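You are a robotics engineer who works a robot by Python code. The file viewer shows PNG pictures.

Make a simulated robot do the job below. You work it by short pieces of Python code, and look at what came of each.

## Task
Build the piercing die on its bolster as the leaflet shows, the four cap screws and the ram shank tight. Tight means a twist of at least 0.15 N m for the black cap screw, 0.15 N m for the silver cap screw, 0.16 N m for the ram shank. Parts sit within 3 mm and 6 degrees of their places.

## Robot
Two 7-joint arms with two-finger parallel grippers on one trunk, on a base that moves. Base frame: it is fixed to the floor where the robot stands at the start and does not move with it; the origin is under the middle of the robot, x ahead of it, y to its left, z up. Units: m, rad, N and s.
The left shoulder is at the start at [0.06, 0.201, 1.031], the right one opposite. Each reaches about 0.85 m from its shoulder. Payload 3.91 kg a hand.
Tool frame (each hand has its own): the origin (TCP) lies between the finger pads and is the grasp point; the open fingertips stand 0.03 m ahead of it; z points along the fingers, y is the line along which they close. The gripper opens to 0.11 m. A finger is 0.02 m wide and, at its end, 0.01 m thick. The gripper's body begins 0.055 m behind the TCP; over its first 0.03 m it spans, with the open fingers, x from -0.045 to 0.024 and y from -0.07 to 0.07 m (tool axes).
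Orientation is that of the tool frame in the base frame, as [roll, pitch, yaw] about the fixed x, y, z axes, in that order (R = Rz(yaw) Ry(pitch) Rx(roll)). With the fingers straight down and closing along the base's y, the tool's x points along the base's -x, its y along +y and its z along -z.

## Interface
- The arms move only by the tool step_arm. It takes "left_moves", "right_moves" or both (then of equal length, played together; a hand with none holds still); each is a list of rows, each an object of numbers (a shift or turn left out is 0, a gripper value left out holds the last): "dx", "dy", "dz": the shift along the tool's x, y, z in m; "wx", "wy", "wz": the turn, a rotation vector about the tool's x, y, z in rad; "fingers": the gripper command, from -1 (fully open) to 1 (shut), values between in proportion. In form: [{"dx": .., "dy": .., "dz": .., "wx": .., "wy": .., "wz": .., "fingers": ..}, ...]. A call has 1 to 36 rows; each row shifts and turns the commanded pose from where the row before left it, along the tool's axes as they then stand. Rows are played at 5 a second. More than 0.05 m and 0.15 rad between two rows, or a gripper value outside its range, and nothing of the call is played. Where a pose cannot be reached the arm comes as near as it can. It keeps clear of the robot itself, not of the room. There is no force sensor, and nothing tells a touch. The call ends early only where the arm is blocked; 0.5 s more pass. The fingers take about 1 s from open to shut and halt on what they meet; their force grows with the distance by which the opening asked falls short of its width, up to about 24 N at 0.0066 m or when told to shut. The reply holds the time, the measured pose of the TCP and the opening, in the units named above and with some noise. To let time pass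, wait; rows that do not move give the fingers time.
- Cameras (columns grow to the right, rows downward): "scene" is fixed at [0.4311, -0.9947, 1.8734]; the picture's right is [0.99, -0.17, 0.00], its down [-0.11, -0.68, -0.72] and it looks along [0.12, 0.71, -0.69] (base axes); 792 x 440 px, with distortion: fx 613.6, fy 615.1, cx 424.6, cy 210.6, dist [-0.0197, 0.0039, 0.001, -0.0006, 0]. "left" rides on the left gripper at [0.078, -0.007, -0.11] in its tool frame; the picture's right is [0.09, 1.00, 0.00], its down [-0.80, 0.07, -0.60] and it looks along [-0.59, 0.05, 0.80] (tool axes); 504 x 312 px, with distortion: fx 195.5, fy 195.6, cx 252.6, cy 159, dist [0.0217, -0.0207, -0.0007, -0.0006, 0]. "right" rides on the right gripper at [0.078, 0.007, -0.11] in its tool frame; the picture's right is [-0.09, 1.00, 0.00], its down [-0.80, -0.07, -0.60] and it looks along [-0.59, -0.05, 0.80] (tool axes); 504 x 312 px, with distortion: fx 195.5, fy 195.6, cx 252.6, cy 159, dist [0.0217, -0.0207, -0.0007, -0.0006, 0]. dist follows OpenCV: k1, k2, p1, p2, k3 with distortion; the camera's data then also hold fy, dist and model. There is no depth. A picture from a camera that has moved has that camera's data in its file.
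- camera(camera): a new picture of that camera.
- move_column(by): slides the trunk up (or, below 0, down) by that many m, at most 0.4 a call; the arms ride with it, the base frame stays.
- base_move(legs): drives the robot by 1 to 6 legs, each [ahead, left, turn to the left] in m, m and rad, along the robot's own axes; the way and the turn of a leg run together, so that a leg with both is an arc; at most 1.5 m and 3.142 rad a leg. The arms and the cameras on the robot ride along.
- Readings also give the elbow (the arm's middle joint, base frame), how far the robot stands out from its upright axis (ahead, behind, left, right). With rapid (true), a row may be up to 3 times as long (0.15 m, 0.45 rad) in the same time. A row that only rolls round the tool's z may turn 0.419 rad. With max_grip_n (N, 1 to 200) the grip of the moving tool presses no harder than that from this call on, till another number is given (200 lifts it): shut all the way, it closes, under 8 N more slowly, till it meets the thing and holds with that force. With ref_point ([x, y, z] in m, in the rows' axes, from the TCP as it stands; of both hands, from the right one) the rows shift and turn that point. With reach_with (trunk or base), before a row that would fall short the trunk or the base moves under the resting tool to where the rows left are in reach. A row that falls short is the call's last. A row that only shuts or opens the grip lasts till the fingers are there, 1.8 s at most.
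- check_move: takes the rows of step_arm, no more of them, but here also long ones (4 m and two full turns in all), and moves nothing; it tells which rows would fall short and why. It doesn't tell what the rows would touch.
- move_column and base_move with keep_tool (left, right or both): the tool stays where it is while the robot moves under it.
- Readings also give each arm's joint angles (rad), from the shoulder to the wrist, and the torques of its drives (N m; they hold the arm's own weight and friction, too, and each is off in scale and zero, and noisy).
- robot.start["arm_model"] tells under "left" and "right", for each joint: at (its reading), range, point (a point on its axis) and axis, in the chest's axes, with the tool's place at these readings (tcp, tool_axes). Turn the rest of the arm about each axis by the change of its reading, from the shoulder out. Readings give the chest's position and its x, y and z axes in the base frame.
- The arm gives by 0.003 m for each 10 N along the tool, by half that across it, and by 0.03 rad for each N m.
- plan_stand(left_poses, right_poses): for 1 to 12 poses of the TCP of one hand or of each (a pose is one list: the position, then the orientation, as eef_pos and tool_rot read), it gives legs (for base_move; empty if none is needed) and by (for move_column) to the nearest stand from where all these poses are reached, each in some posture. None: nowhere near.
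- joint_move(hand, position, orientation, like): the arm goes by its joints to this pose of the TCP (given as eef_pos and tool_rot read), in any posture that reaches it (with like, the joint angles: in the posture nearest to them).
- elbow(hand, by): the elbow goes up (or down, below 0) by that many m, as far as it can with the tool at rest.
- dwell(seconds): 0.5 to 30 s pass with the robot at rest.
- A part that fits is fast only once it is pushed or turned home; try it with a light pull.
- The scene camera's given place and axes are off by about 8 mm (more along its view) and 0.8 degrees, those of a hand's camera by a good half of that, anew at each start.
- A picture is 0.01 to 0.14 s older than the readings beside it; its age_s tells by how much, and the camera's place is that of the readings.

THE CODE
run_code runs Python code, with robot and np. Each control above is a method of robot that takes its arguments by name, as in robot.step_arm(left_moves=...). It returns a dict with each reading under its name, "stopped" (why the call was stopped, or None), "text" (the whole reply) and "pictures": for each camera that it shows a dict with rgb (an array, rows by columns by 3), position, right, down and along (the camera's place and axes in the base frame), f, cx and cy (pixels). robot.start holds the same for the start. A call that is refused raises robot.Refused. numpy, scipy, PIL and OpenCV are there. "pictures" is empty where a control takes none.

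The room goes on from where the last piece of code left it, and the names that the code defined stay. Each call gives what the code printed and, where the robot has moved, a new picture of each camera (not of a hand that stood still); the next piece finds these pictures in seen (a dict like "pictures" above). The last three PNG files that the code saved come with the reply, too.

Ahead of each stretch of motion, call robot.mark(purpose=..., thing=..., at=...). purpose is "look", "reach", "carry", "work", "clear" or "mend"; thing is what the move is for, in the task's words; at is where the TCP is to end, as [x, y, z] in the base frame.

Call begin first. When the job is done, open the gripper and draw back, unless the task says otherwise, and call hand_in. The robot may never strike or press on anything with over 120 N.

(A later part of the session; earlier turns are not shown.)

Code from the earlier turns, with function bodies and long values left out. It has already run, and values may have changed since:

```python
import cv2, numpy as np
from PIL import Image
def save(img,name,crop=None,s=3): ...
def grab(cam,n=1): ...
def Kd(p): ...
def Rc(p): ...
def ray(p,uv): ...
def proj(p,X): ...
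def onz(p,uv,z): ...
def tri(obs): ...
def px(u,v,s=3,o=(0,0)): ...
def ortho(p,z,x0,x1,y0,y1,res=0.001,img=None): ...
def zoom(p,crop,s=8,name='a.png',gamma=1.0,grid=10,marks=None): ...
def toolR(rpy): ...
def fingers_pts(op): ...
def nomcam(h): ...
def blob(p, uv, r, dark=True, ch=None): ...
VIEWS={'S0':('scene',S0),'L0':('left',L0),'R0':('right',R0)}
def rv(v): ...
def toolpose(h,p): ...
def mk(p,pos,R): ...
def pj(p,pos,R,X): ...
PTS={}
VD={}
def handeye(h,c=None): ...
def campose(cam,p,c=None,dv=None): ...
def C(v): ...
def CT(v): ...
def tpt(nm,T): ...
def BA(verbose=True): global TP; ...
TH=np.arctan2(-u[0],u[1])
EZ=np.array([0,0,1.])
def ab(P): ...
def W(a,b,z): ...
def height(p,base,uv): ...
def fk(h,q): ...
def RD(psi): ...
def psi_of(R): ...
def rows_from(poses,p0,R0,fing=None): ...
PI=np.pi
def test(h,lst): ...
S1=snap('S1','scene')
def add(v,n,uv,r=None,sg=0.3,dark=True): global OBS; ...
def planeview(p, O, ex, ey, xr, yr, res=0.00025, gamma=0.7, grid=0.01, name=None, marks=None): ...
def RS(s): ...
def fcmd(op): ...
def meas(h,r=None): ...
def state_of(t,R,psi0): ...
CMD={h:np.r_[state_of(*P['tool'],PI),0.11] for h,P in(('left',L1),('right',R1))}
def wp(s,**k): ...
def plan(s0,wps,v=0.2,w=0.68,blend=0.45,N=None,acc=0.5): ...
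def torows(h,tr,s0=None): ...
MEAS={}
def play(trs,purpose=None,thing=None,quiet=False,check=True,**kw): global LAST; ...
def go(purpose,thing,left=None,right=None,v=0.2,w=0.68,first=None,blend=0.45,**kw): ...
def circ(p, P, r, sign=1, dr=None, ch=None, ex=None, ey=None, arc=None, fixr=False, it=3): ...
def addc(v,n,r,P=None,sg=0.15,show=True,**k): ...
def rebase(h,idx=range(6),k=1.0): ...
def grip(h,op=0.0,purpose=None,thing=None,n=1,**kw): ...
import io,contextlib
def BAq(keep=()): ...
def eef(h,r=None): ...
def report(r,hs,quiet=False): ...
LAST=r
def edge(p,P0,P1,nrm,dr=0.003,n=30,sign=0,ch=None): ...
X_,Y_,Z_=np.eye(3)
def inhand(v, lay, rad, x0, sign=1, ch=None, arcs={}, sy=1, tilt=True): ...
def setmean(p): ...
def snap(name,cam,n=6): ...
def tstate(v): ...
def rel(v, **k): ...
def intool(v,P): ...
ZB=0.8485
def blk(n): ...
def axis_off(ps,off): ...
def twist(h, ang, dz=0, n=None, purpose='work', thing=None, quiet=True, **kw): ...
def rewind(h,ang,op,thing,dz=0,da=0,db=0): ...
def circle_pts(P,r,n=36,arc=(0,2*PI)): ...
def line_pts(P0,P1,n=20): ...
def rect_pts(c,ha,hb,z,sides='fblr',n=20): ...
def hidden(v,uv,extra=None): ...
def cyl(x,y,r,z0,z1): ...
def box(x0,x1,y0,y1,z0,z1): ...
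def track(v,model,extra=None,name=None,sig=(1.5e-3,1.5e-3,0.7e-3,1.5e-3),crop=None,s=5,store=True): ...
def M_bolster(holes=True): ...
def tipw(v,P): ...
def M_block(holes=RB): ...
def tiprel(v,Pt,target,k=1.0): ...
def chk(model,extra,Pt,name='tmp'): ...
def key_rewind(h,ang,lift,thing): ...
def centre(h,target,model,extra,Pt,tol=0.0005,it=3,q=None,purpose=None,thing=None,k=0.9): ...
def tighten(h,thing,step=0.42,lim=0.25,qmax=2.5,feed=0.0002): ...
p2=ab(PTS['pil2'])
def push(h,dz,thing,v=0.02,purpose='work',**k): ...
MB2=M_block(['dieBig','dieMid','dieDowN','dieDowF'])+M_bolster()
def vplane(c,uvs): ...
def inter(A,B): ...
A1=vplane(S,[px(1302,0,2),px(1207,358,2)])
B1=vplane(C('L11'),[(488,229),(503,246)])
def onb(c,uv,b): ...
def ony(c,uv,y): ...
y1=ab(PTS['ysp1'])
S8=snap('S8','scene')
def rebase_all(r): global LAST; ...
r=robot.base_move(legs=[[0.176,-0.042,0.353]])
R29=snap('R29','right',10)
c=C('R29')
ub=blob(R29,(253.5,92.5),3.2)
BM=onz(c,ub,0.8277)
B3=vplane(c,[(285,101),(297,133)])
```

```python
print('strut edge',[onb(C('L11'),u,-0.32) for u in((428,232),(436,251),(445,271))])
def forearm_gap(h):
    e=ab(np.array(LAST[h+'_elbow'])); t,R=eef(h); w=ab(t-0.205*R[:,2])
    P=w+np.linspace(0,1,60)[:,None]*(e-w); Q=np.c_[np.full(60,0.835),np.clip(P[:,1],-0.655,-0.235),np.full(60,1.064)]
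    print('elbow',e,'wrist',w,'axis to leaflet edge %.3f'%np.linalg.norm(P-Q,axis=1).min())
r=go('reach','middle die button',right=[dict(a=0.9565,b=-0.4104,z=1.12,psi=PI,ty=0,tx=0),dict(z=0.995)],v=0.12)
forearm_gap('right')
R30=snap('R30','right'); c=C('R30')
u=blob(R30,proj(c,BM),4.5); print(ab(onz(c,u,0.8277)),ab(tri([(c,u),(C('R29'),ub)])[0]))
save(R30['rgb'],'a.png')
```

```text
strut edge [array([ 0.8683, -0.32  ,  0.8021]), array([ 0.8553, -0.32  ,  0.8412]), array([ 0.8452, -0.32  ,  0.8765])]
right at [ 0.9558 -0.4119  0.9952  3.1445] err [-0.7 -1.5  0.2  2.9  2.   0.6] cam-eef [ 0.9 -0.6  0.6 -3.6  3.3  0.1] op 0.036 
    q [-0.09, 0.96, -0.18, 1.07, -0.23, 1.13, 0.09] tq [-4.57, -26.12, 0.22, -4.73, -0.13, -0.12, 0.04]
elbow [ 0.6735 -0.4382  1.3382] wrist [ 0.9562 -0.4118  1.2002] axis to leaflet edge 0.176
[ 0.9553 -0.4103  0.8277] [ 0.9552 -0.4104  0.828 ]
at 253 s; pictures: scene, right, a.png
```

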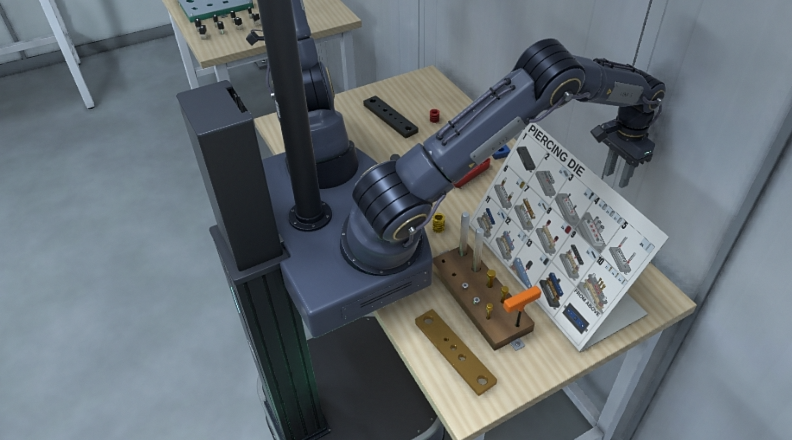

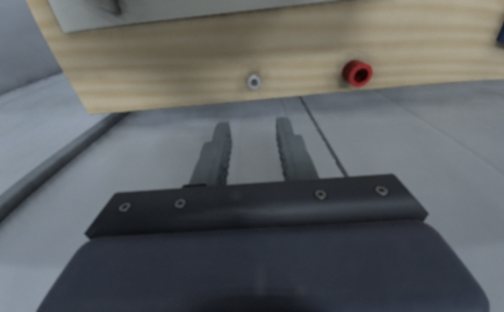

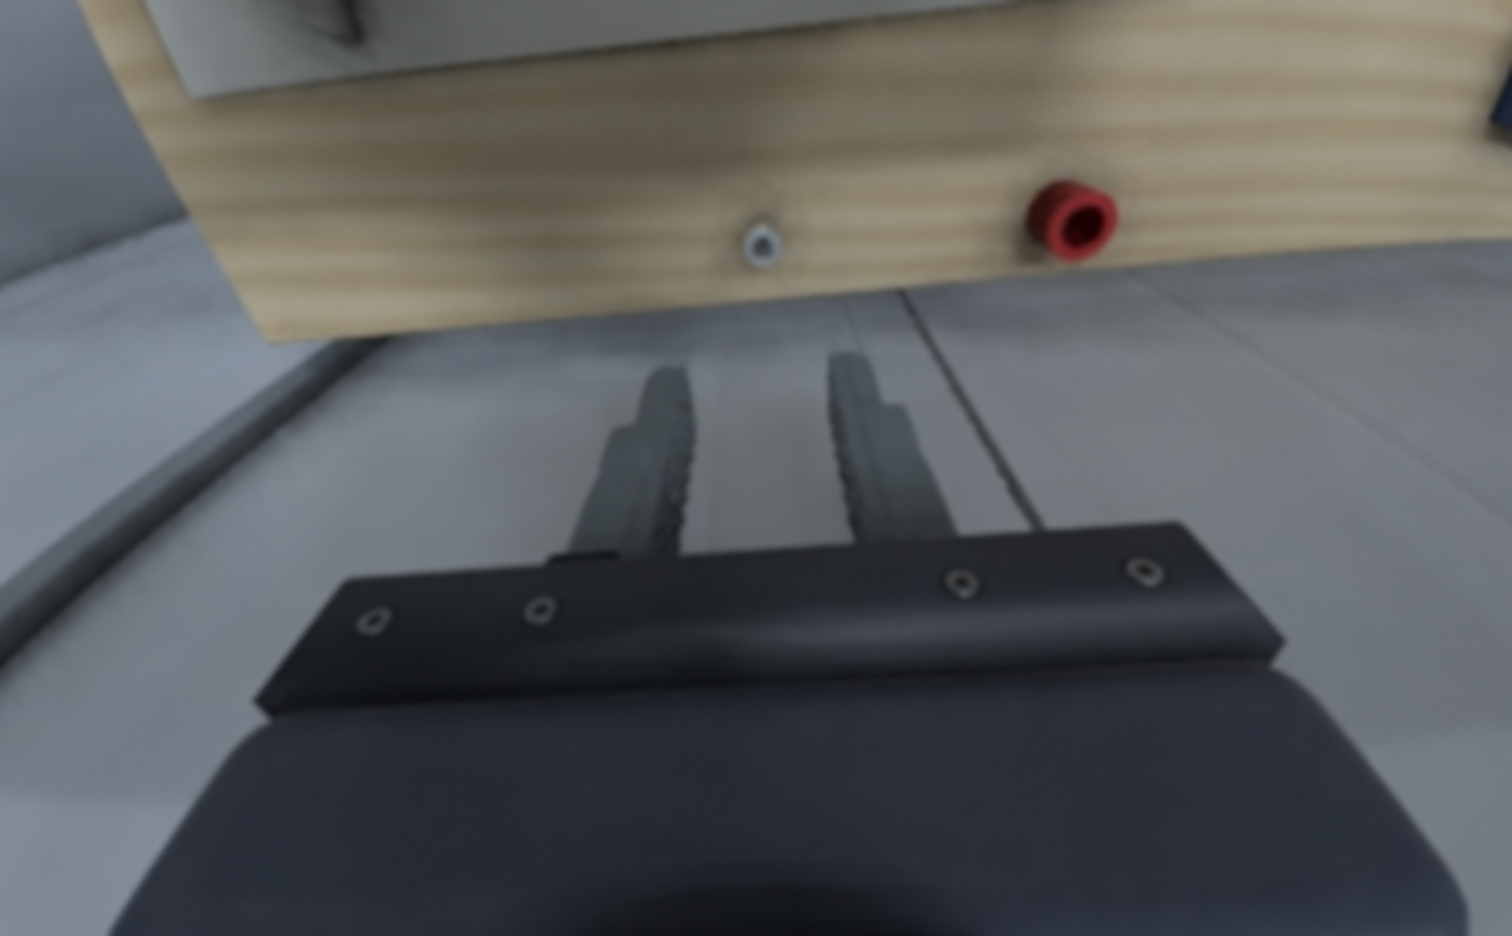

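```python
r=go('reach','middle die button',right=[dict(db=0.001,z=0.876,op=0.032)],v=0.09)
forearm_gap('right')
R31=snap('R31','right'); c=C('R31')
Qo,ro,e=circ(c,BM,0.0084,sign=-1,dr=0.002,ch=[-.3,0,1.3]); Qi,ri,e2=circ(c,BM,0.0045,sign=1,dr=0.002); print(ab(Qo),2*ro,e,ab(Qi),2*ri,e2)
zoom(R31,(215,90,295,160),12,'a.png',0.8,marks=[proj(c,BM)])
```

```text
right at [ 0.9571 -0.4091  0.8771  3.1415] err [ 0.6  0.3  1.1 -0.1 -0.   2.6] cam-eef [ 0.5 -0.7  1.3 -1.7  1.2  1.3] op 0.0329 
    q [-0.02, 1.16, -0.18, 1.07, -0.23, 0.91, 0.1] tq [-4.9, -27.65, 0.19, -4.29, -0.11, 0.0, 0.07]
elbow [ 0.7099 -0.4349  1.271 ] wrist [ 0.9571 -0.4085  1.0821] axis to leaflet edge 0.089
[ 0.9563 -0.4096  0.8277] 0.017342464792749916 0.0004062875096739449 [ 0.9566 -0.4095  0.8277] 0.008643494024044485 0.00021831050099369641
at 256 s; pictures: scene, right, a.png
```

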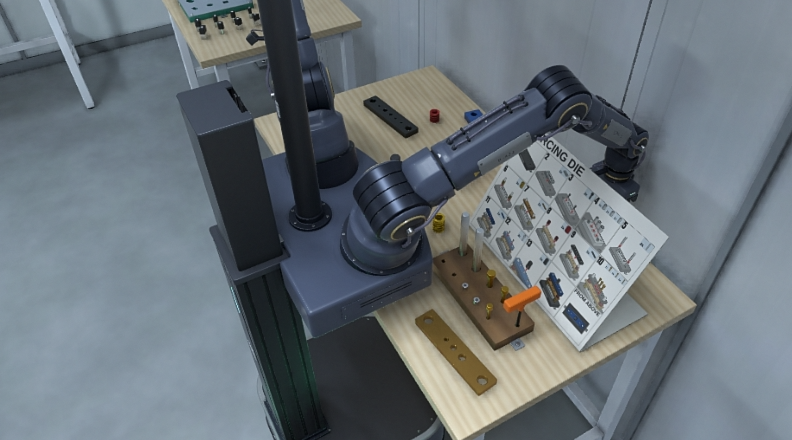

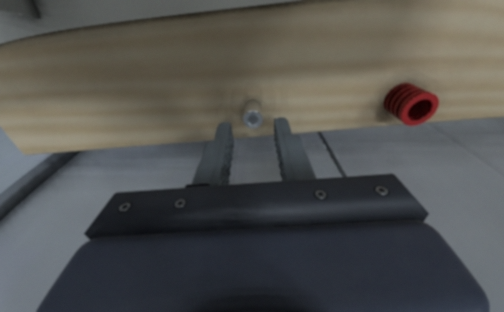

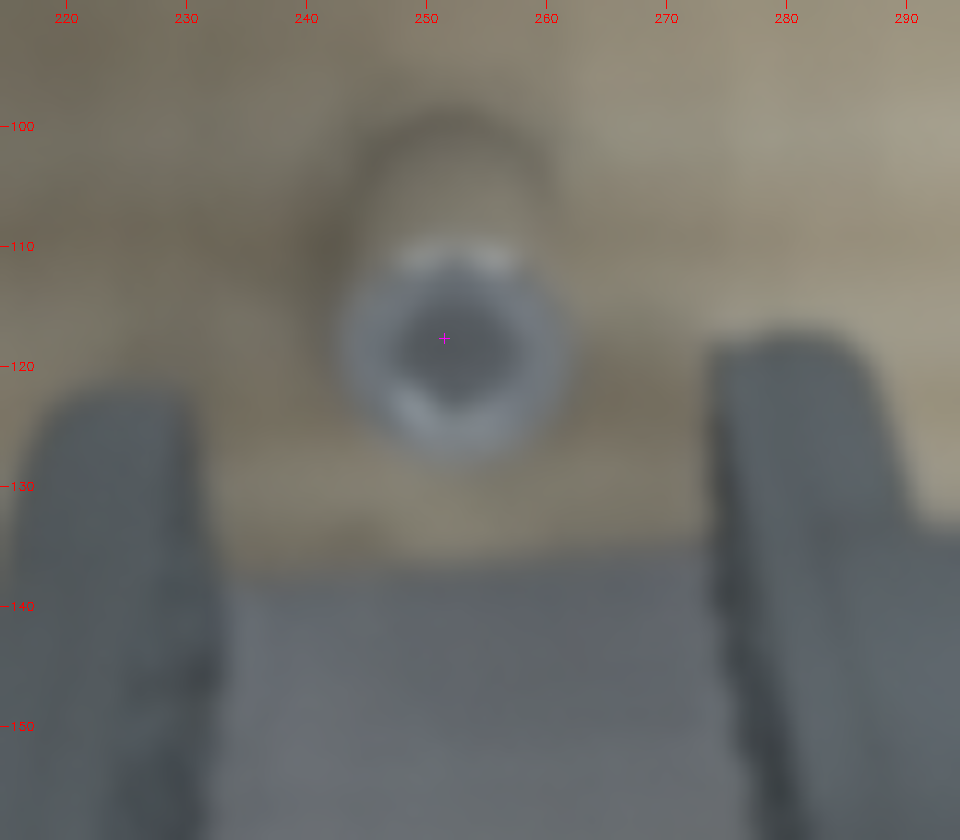

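```python
w_=rel('R31',a=0.9564,b=-0.4096,z=0.8512,op=0.027); 
w_['a']=CMD['right'][0]+0.6*(w_['a']-CMD['right'][0])
r=go('reach','middle die button',right=[w_],v=0.04); forearm_gap('right')
r=grip('right',0)
R32=snap('R32','right'); zt=tstate('R32')[2]; ZTOP=zt-0.8277; ZBOT=zt-0.7985
Qi,ri,e=circ(CT('R32'),[0,0,ZTOP],0.0045,sign=1,dr=0.0015,ex=X_,ey=Y_); print('in hand',Qi,ri*2,e)
r=go('carry','middle die button',right=[dict(z=1.16),dict(a=0.88,z=1.17)],v=0.16,blend=0.5)
R33=snap('R33','right')
a=zoom(R32,(225,100,285,160),10,None,0.7,marks=[proj(CT('R32'),[0,0,z]) for z in(ZTOP,ZBOT)]); b=zoom(R33,(225,100,285,160),10,None,0.7,marks=[proj(CT('R32'),[0,0,z]) for z in(ZTOP,ZBOT)])
Image.fromarray(np.hstack([a,b])).save('a.png')
```

```text
right at [ 0.9545 -0.4093  0.8508  3.1415] err [-1.4  0.3  1.4 -0.1 -0.   1.6] cam-eef [ 0.4 -1.   0.4 -0.9  1.  -0.4] op 0.0279 
    q [-0.0, 1.2, -0.18, 1.07, -0.23, 0.87, 0.1] tq [-4.72, -26.89, -0.05, -4.05, -0.14, -0.12, 0.1]
elbow [ 0.7114 -0.4346  1.2546] wrist [ 0.9545 -0.409   1.0558] axis to leaflet edge 0.069
right at [ 0.955  -0.4096  0.851   3.1415] err [-1.   0.1  1.6 -0.1 -0.   1.6] cam-eef [-0.9 -1.4  1.4  0.1  2.6  0.2] op 0.0158 
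    q [-0.0, 1.21, -0.18, 1.06, -0.23, 0.87, 0.1] tq [-4.72, -27.23, 0.0, -4.16, -0.11, -0.02, 0.06]
in hand [-0.0009  0.0013  0.024 ] 0.0121904225769744 0.0003079124478439893
right at [ 0.8798 -0.4095  1.1714  3.1415] err [-0.2  0.1  1.4 -0.1 -0.   1.6] cam-eef [ 0.  -0.1  1.1 -1.4  3.   0.5] op 0.0157 
    q [-0.25, 0.56, -0.19, 1.22, -0.25, 1.4, 0.14] tq [-3.4, -18.17, 0.53, -5.97, -0.04, 0.05, 0.01]
at 262 s; pictures: scene, right, a.png
```

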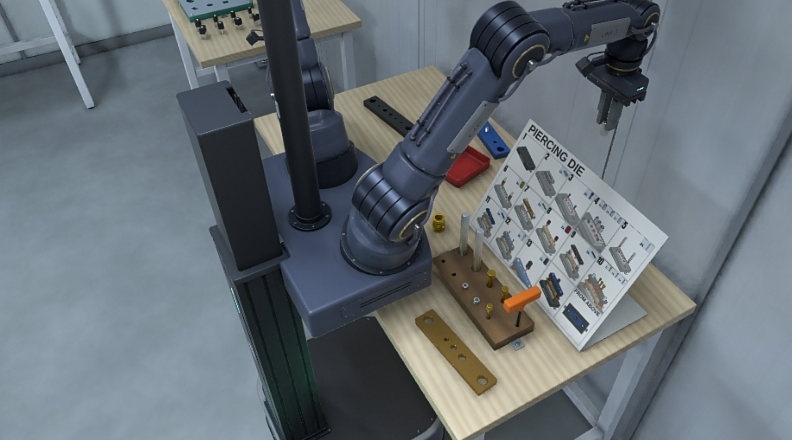

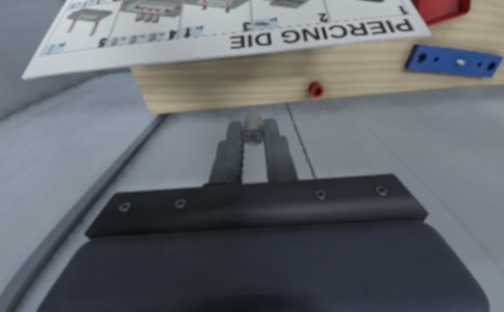

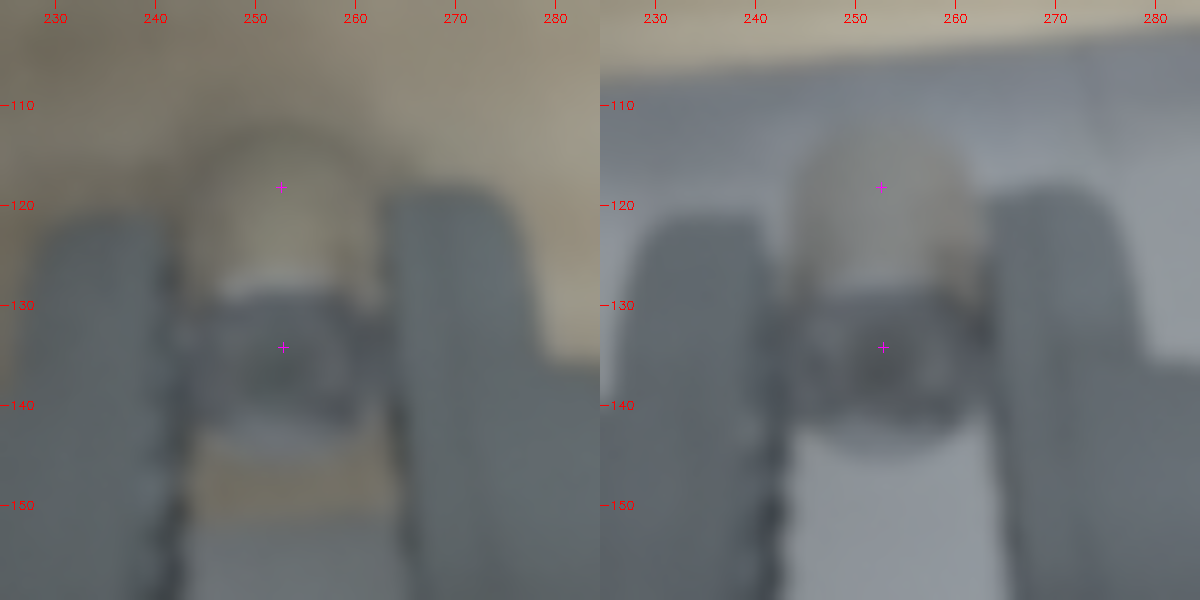

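```python
tg=ab(blk('dieMid'))
robot.mark(purpose='carry',thing='middle die button',at=W(0.62,-0.515,1.17).round(4).tolist())
r=robot.base_move(legs=[[-0.169,0.040,-0.353]]); rebase_all(r)
PB=[-0.0014,0,ZBOT]; BT=[cyl(0,0,0.0095,0.02,0.054)]
r=go('carry','middle die button',right=[dict(a=0.52,b=-0.27,z=1.03,psi=1.35*PI),dict(a=tg[0]+0.001,b=tg[1]-0.002,z=0.95,psi=1.5*PI,ty=-0.002,tx=0),dict(z=0.908)],blend=0.6)
MB3=M_block(['dieMid','dieDowN','dieDowF'])+M_bolster()
q=chk(MB3,BT,PB,'R34'); print(tg)
zoom(VIEWS['R34'][1],(215,70,295,160),11,'b.png',0.7,marks=[proj(CT('R34'),PB)]+[proj(C('R34'),circle_pts(blk('dieMid'),0.0092)[0])])
```

```text
base [ 0.1818 -0.1314  0.    ] -0.33368549185318325 None {'left': array([ 0.4669,  0.3036,  0.9717,  2.0853, -0.006 ,  0.0006,  0.05  ]), 'right': array([ 0.6163, -0.5129,  1.171 ,  2.7985, -0.    ,  0.0026,  0.    ])}
right at [ 0.5053 -0.1155  0.9082  4.7105] err [ 4.5  3.8  0.2 -1.9 -4.  -2.6] cam-eef [-2.2 -2.   1.2 -2.   3.7 -1.2] op 0.0157 
    q [-0.72, 1.08, 0.18, 1.82, -0.68, 0.64, -0.44] tq [-3.0, -21.41, 1.2, -2.32, -0.16, -0.11, 0.12]
R34 track shift ab [-0.94 -0.34 -2.48] yaw -0.3 n 96 med 0.22
   tip [ 0.5031 -0.1152  0.8531]
[ 0.4998 -0.1174  0.8485]
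at 268 s; pictures: scene, right, left, b.png
```

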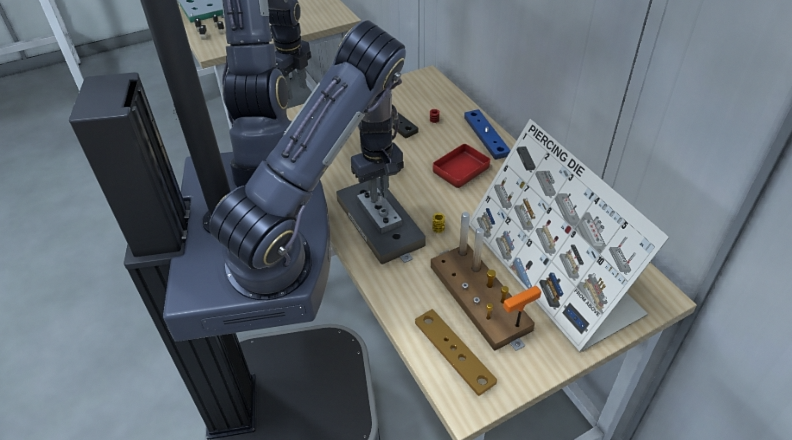

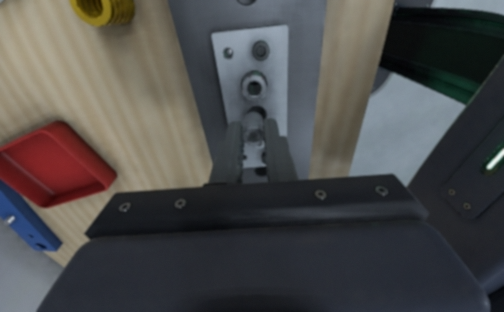

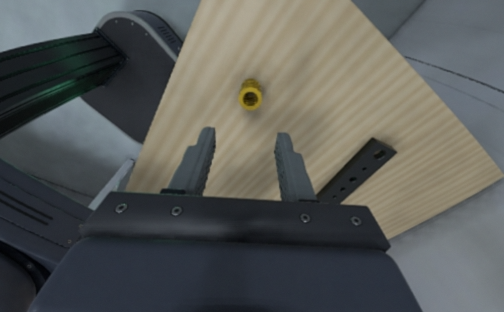

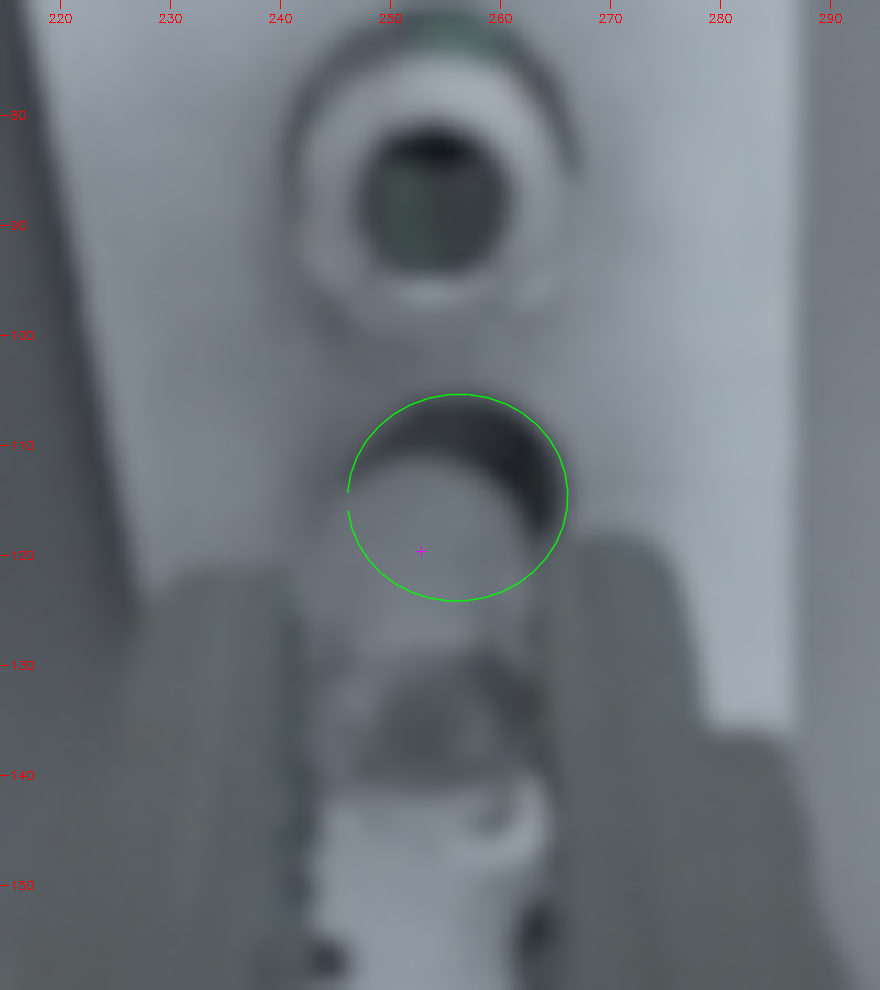

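```python
track.__defaults__=(None,None,(1.5e-3,1.5e-3,0.25e-3,1.5e-3),None,5,True)
import inspect
_track=track
def track(v,model,extra=None,name=None,zs=0.3):
    d=_track(v,model,extra,None,sig=(2e-3,2e-3,0.7e-3,1.5e-3),store=True) if zs else None
    # keep only a share of the height found from the picture's scale
    dz=zs*np.clip(d[2],-0.002,0.002) if zs else 0
    cam,p=VIEWS[v]; t,R=p['tool']; p['tool']=(t+dz*EZ,R)
    with contextlib.redirect_stdout(io.StringIO()): d=_track(v,model,extra,name,sig=(2e-3,2e-3,1e-6,1.5e-3),store=True)
    p['tool']=(t,R); VD[v][2]+=dz
    return d
track('R34',MB3,BT,'a.png'); print(ab(tipw('R34',PB)))
w_=tiprel('R34',PB,[tg[0],tg[1],0.851],0.75)
r=go('carry','middle die button',right=[w_],v=0.02)
q=centre('right',tg,MB3,BT,PB,tol=0.0006,it=2,k=0.8)
zoom(VIEWS['tmp'][1],(215,70,295,160),11,'b.png',0.7,marks=[proj(CT('R34'),PB)]+[proj(C('tmp'),circle_pts(blk('dieMid'),0.0092)[0])])
```

```text
R34 track shift ab [-0.94 -0.34 -2.5 ] yaw -0.2 n 96 med 0.23
[ 0.5034 -0.1154  0.855 ]
right at [ 0.4997 -0.1185  0.9038  4.7105] err [ 1.6  2.4 -0.2 -1.9 -4.  -2.6] cam-eef [ 2.4 -1.5  1.1 -2.1  2.9 -1.5] op 0.0157 
    q [-0.73, 1.08, 0.18, 1.83, -0.69, 0.62, -0.43] tq [-3.11, -20.49, 1.23, -2.61, -0.18, -0.11, 0.1]
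tmp track shift ab [-0.53  0.19  0.61] yaw -1.6 n 86 med 0.20
   tip [ 0.5001 -0.1173  0.8513]
at 269 s; pictures: scene, right, a.png, b.png
```

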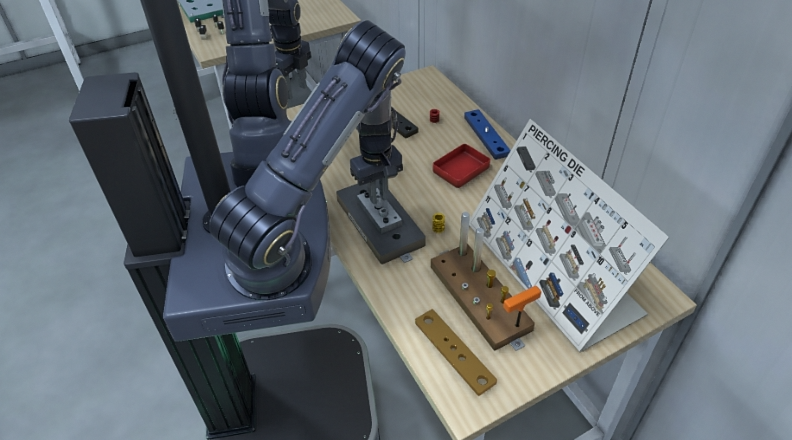

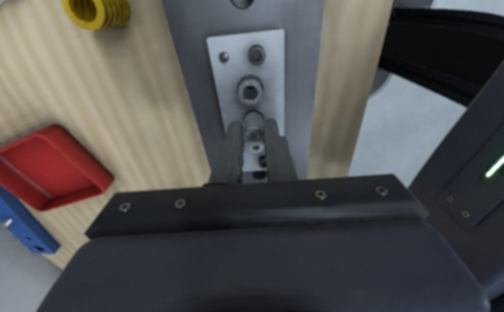

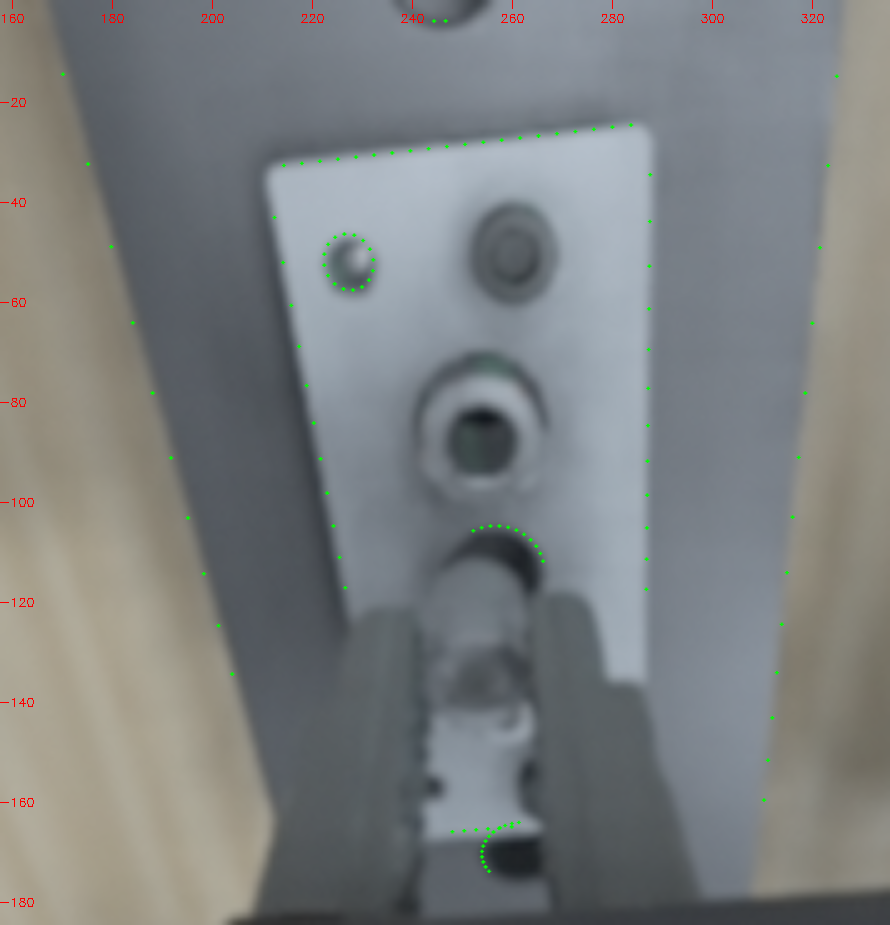

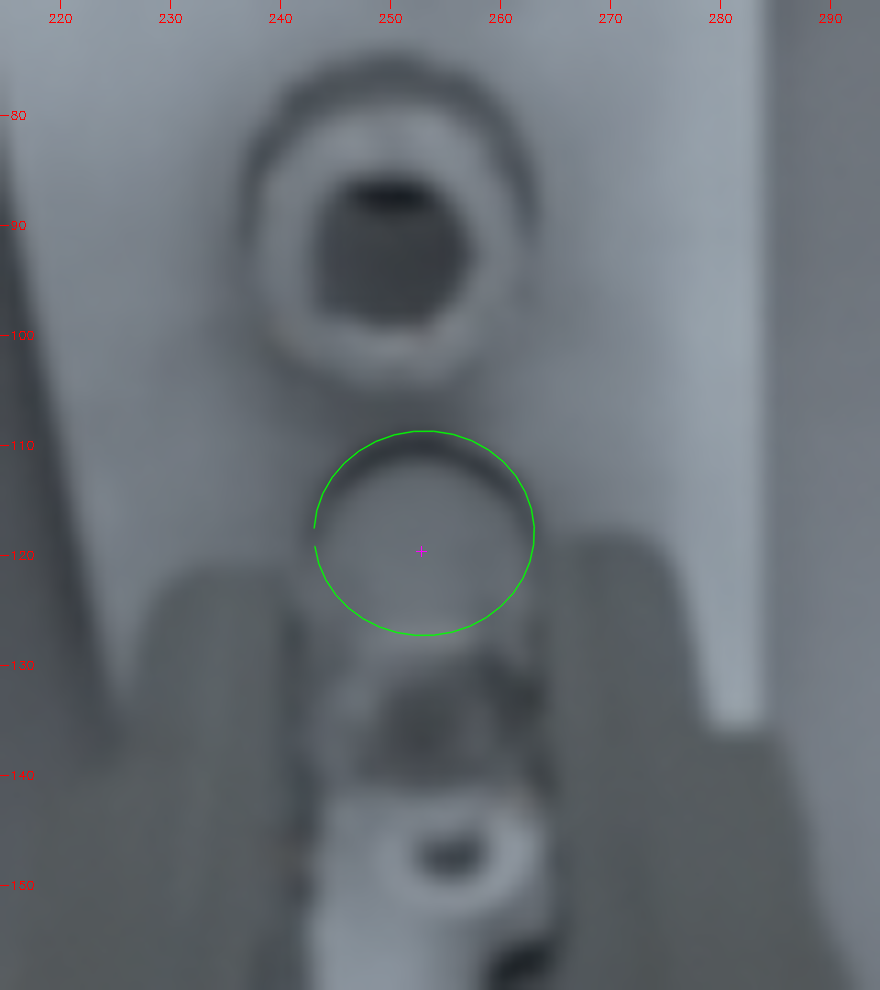

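```python
d=push('right',-0.0075,'middle die button',purpose='carry',v=0.025)
if d<-0.0058:
    d=push('right',0.8285+ZBOT-MEAS['right'][2]-0.003,'middle die button',v=0.025)
q=chk(MB3,BT,PB,'R35')
zoom(VIEWS['R35'][1],(215,70,295,160),11,'b.png',0.7,marks=[proj(C('R35'),blk(n)+EZ*0.0093) for n in('dieSm','dieMid','dieBig')])
```

```text
moved -5.4 of -7.5 pos [ 0.5003 -0.1181  0.8984] err [ 2.2  2.8  1.9 -3.9 -5.  -3.6] op 0.0157 tq [-2.07, -18.04, 0.24, -1.69, -0.35, 0.15, 0.07]
R35 track shift ab [-0.2   0.12  0.79] yaw -0.2 n 81 med 0.11
   tip [ 0.4999 -0.1171  0.8465]
at 270 s; pictures: scene, right, b.png
```

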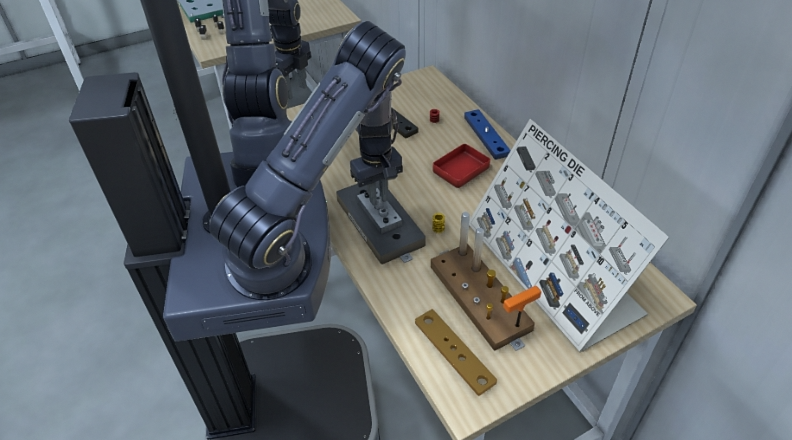

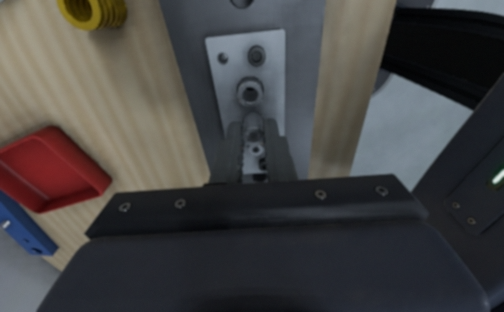

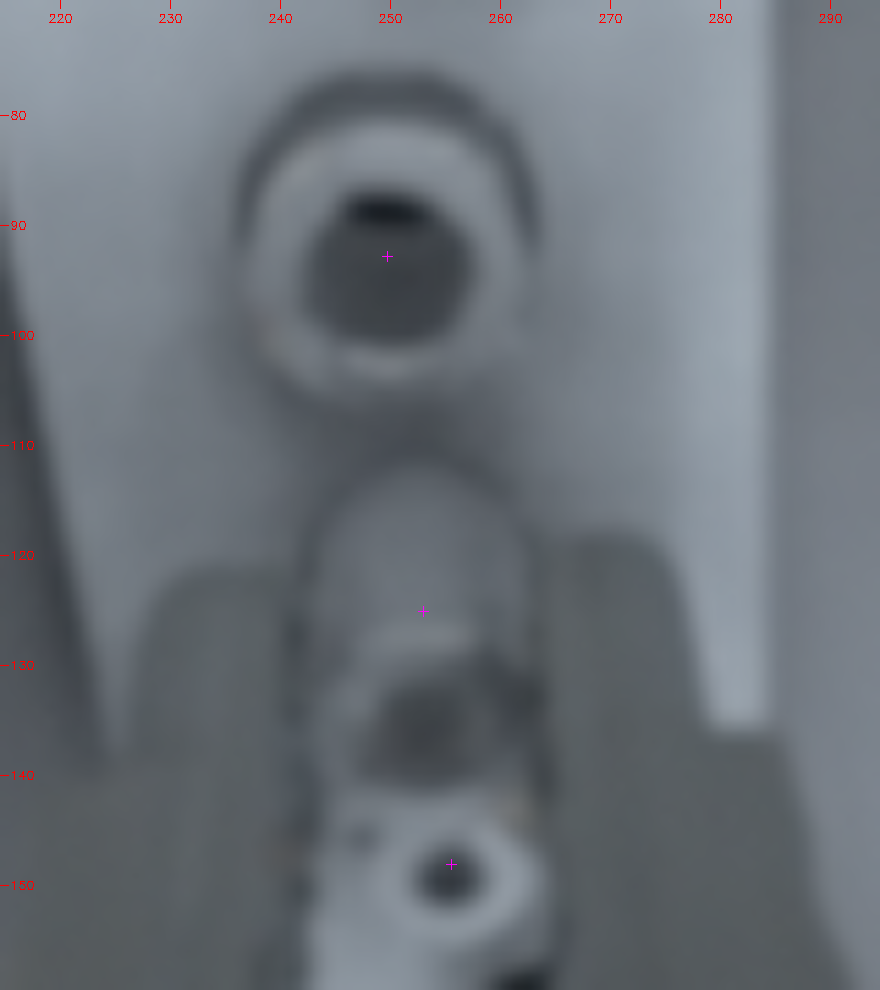

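```python
d=push('right',-0.002,'middle die button',v=0.008,db=0.0005,da=-0.0003,dpsi=0.08)
q=chk(MB3,BT,PB,'R35')
```

```text
moved -2.0 of -2.0 pos [ 0.5002 -0.119   0.8964] err [ 2.4  1.4  1.9 -5.9 -4.   3.6] op 0.0157 tq [-2.67, -19.57, 0.3, -1.44, -0.17, 0.59, 0.1]
R35 track shift ab [-0.67  0.2  -0.33] yaw -0.3 n 82 med 0.15
   tip [ 0.4998 -0.1169  0.8429]
at 271 s; pictures: scene, right
```

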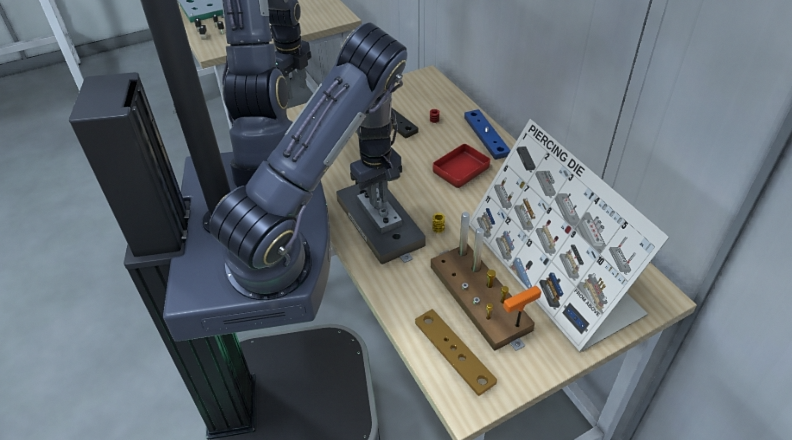

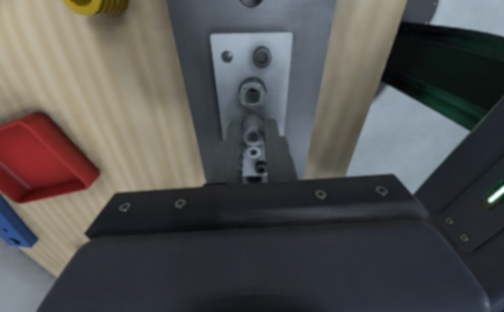

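```python
d=push('right',-0.0165,'middle die button',v=0.02,da=0.0004,dpsi=-0.05)
q=chk(MB3,BT,PB,'R35')
zoom(VIEWS['R35'][1],(215,70,295,175),10,'b.png',0.7,marks=[proj(C('R35'),blk(n)+EZ*0.0093) for n in('dieSm','dieMid','dieBig')])
```

```text
moved -17.2 of -16.5 pos [ 0.5004 -0.1175  0.8792] err [ 2.3  2.9  1.2  2.1 -4.  -0.6] op 0.0157 tq [-2.31, -18.84, -0.22, -1.46, -0.2, 0.47, 0.08]
R35 track shift ab [-0.76 -0.31  1.48] yaw -0.5 n 72 med 0.16
   tip [ 0.4996 -0.1167  0.8269]
at 272 s; pictures: scene, right, b.png
```

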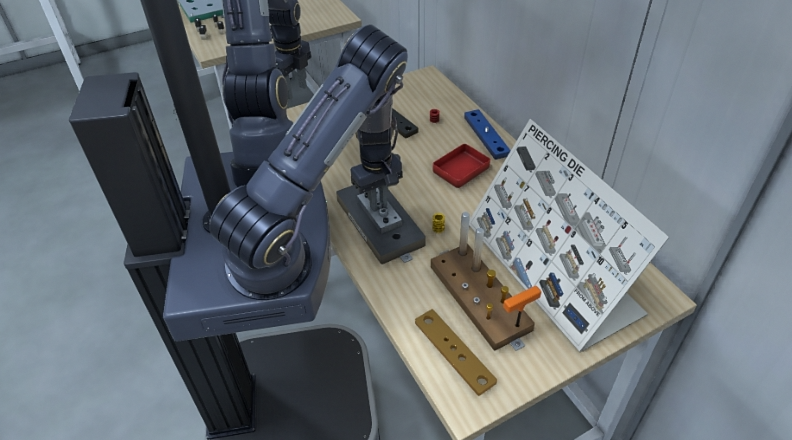

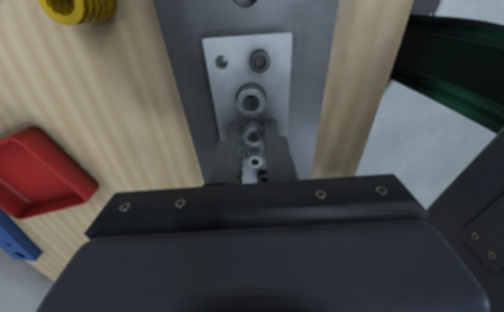

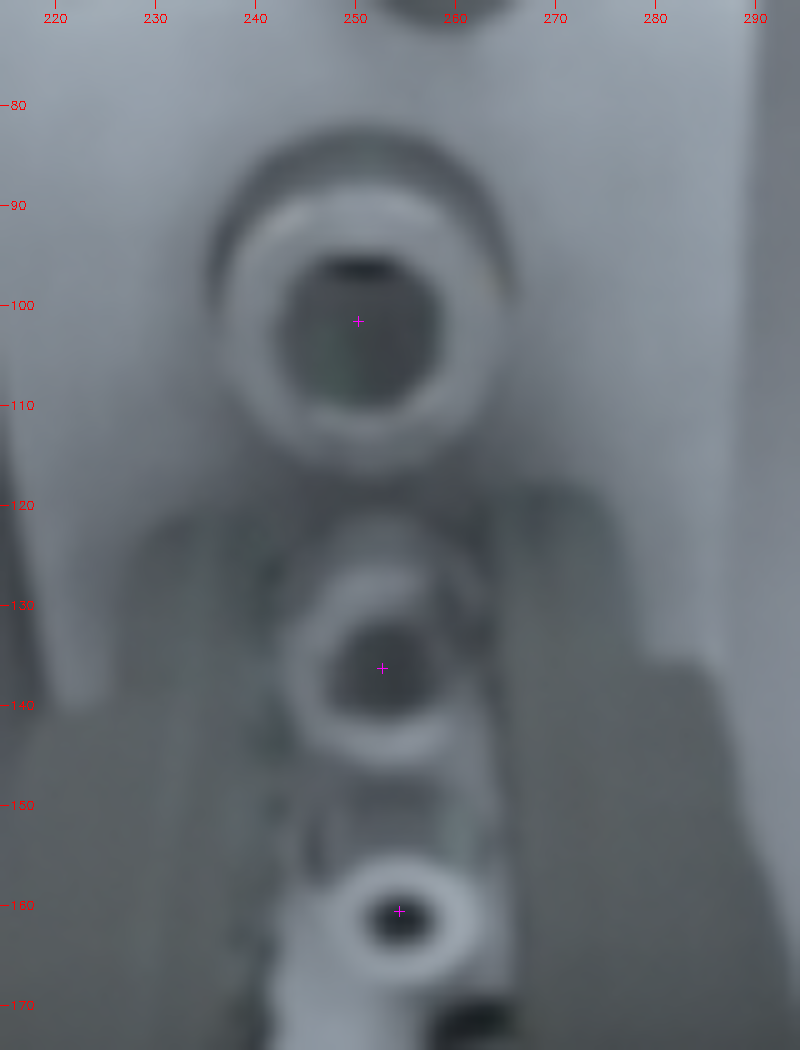

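```python
for v,M_,ex in(('L17',MB2,[cyl(0,0,0.0105,0.02,0.053)]),('L18',MB2,[cyl(0,0,0.0105,0.02,0.053)])): track(v,M_,ex)
def topc(v,n,r,z=0.8578):
    c=C(v); Q,rr,e=circ(c,blk(n)+EZ*(z-ZB),r,sign=1,dr=0.0015); return c,proj(c,Q)
print('small',[ab(x) if i==0 else x for i,x in enumerate(tri([topc('L17','dieSm',.0032),topc('L18','dieSm',.0032),topc('R35','dieSm',.0032)]))])
print('large',[ab(x) if i==0 else x for i,x in enumerate(tri([topc('L18','dieBig',.006),topc('R35','dieBig',.006)]))])
r=play({'right':np.array([wp(CMD['right'],dz=0.001,op=0.032)]*2)},'clear','middle die button',check=False,quiet=True)
CMD['right'][:2]+=[0.002,0.002]
r=go('reach','guide pillar',right=[dict(z=0.99,psi=1.5*PI),dict(a=0.56,b=-0.27,z=1.005),dict(a=p2[0],b=p2[1],z=1.005,op=0.036,ty=0,tx=0),dict(z=0.975)],blend=0.5)
R36=snap('R36','right'); zoom(R36,(205,60,305,190),8,'a.png',0.8,marks=[proj(C('R36'),PTS['pil2']),proj(C('R36'),np.r_[PTS['pil2'][:2],0.8245])])
S10=snap('S10','scene',16); zoom(S10,(355,183,405,233),20,'b.png',0.8,marks=[proj(C('S10'),blk(n)+EZ*0.0093) for n in('dieSm','dieMid','dieBig')])
```

```text
L17 track shift ab [-0.79  0.69  0.4 ] yaw 1.3 n 150 med 0.26
L18 track shift ab [ 0.01 -0.39  0.04] yaw 0.4 n 128 med 0.25
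small [array([ 0.4996, -0.0939,  0.8597]), [array([0. , 0.1]), array([-0.1, -0.1]), array([-0.1,  0. ])]]
large [array([ 0.4996, -0.1448,  0.8595]), [array([0.2, 0. ]), array([ 0.3, -0. ])]]
right at [ 0.6107 -0.3826  0.9768  4.7095] err [ 1.3 -2.6  1.8 -2.9 -3.   0.6] cam-eef [-0.4 -0.5  1.7 -2.3  1.3  1. ] op 0.0355 
    q [-0.1, 0.8, 0.21, 1.65, -0.63, 0.91, -1.2] tq [-3.75, -21.28, 2.03, -3.67, -0.11, -0.02, 0.05]
at 277 s; pictures: scene, right, a.png, b.png
```

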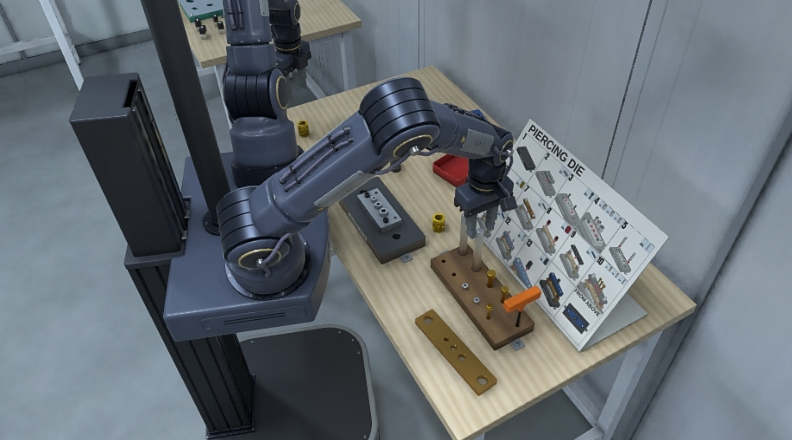

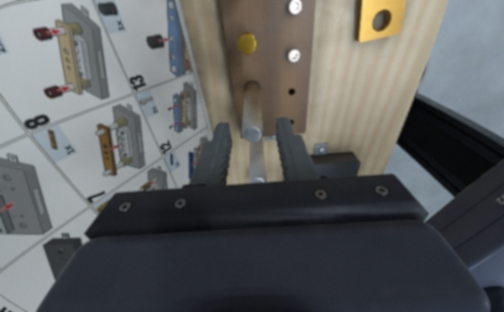

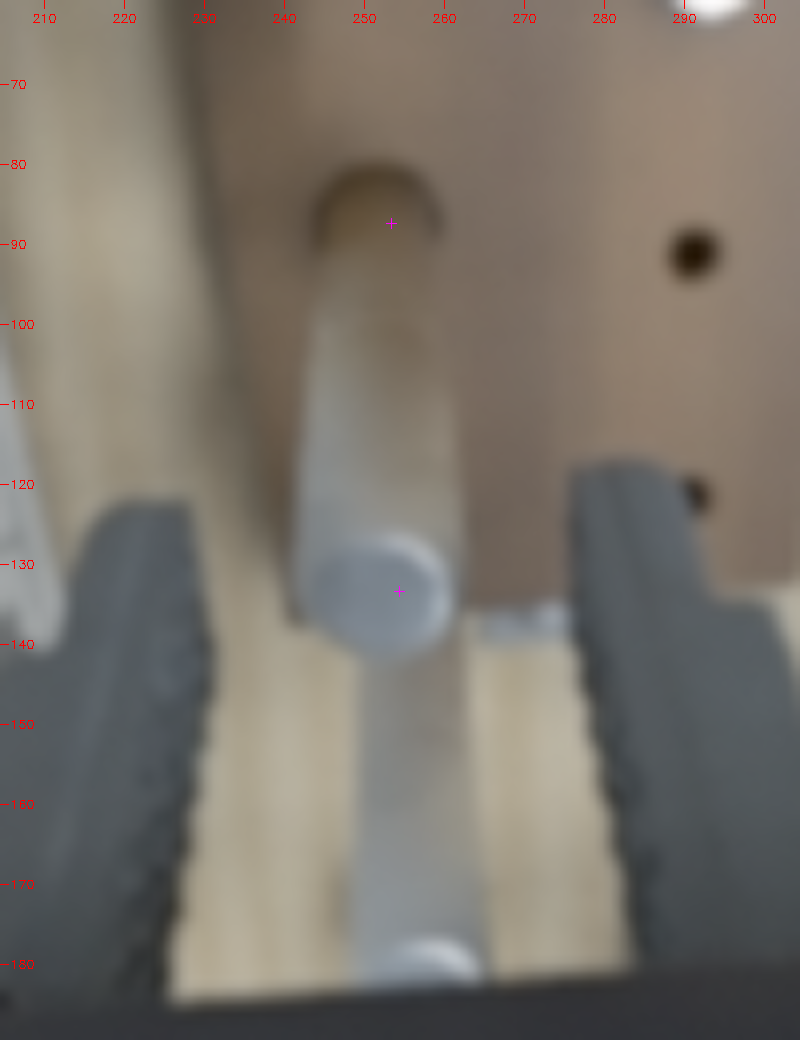

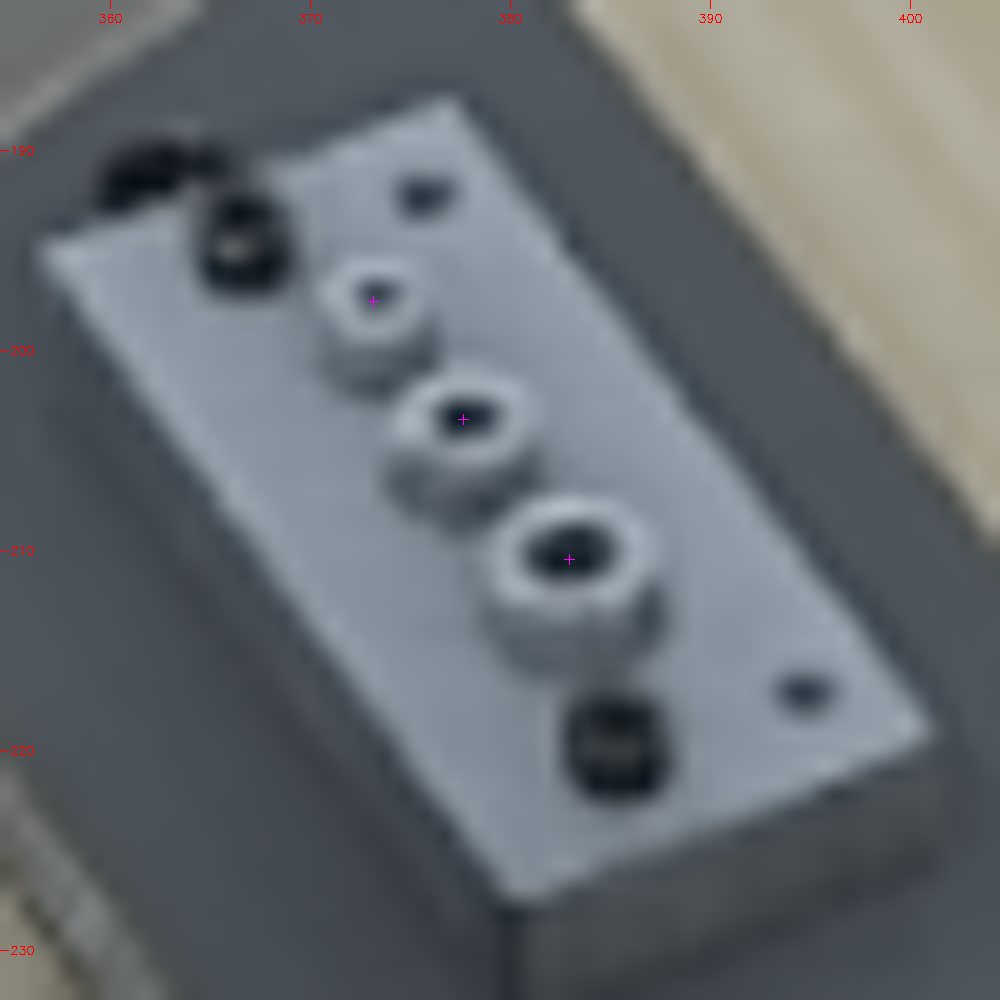

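```python
c=C('R36'); pt=ab(onz(c,(251.8,134.3),0.9476)); print(pt,ab(onz(c,(251.6,87.5),0.8245)),tstate('R36'))
w_=rel('R36',a=pt[0],b=pt[1],z=0.925,ty=0,tx=0,op=0.03)
r=go('reach','guide pillar',right=[w_],v=0.08,quiet=True)
r=grip('right',0)
R37=snap('R37','right'); zt=tstate('R37')[2]; print(tstate('R37'))
r=go('carry','guide pillar',right=[dict(dz=0.045)],v=0.08)
R38=snap('R38','right'); S11=snap('S11','scene')
zs=(zt-0.9476,zt-0.8245,0.115,0.125,0.135)
a=zoom(R37,(220,70,290,190),8,None,0.7,marks=[proj(CT('R37'),[0,0,z]) for z in zs]); b=zoom(R38,(220,70,290,190),8,None,0.7,marks=[proj(CT('R37'),[0,0,z]) for z in zs])
Image.fromarray(np.hstack([a,b])).save('a.png')
t,R=R38['tool']; zoom(S11,(450,200,510,285),12,'b.png',0.8,marks=[proj(C('S11'),t+R@[0,0,z]) for z in zs])
```

```text
[ 0.6117 -0.3794  0.9476] [ 0.6118 -0.38    0.8245] [ 0.6105 -0.3828  0.9777  4.7083 -0.0023  0.0011]
right at [ 0.6119 -0.3778  0.924   4.7145] err [ 1.3 -1.3  1.7  2.1  1.7 -4.5] cam-eef [ 0.5 -1.6 -0.7  0.1  3.7 -0.8] op 0.0177 
    q [-0.11, 0.92, 0.16, 1.64, -0.69, 0.8, -1.16] tq [-3.99, -21.46, 1.99, -3.68, -0.12, -0.1, 0.04]
[ 0.6122 -0.3786  0.9236  4.7145  0.0059 -0.006 ]
right at [ 0.6107 -0.3773  0.9684  4.7145] err [ 0.1 -0.8  1.1  2.1  1.7 -2.5] cam-eef [ 0.3 -1.8  1.7  1.2  2.1 -1.2] op 0.0177 
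    q [-0.12, 0.82, 0.2, 1.65, -0.64, 0.9, -1.18] tq [-4.05, -22.59, 2.23, -3.98, -0.16, -0.05, 0.06]
at 281 s; pictures: scene, right, a.png, b.png
```

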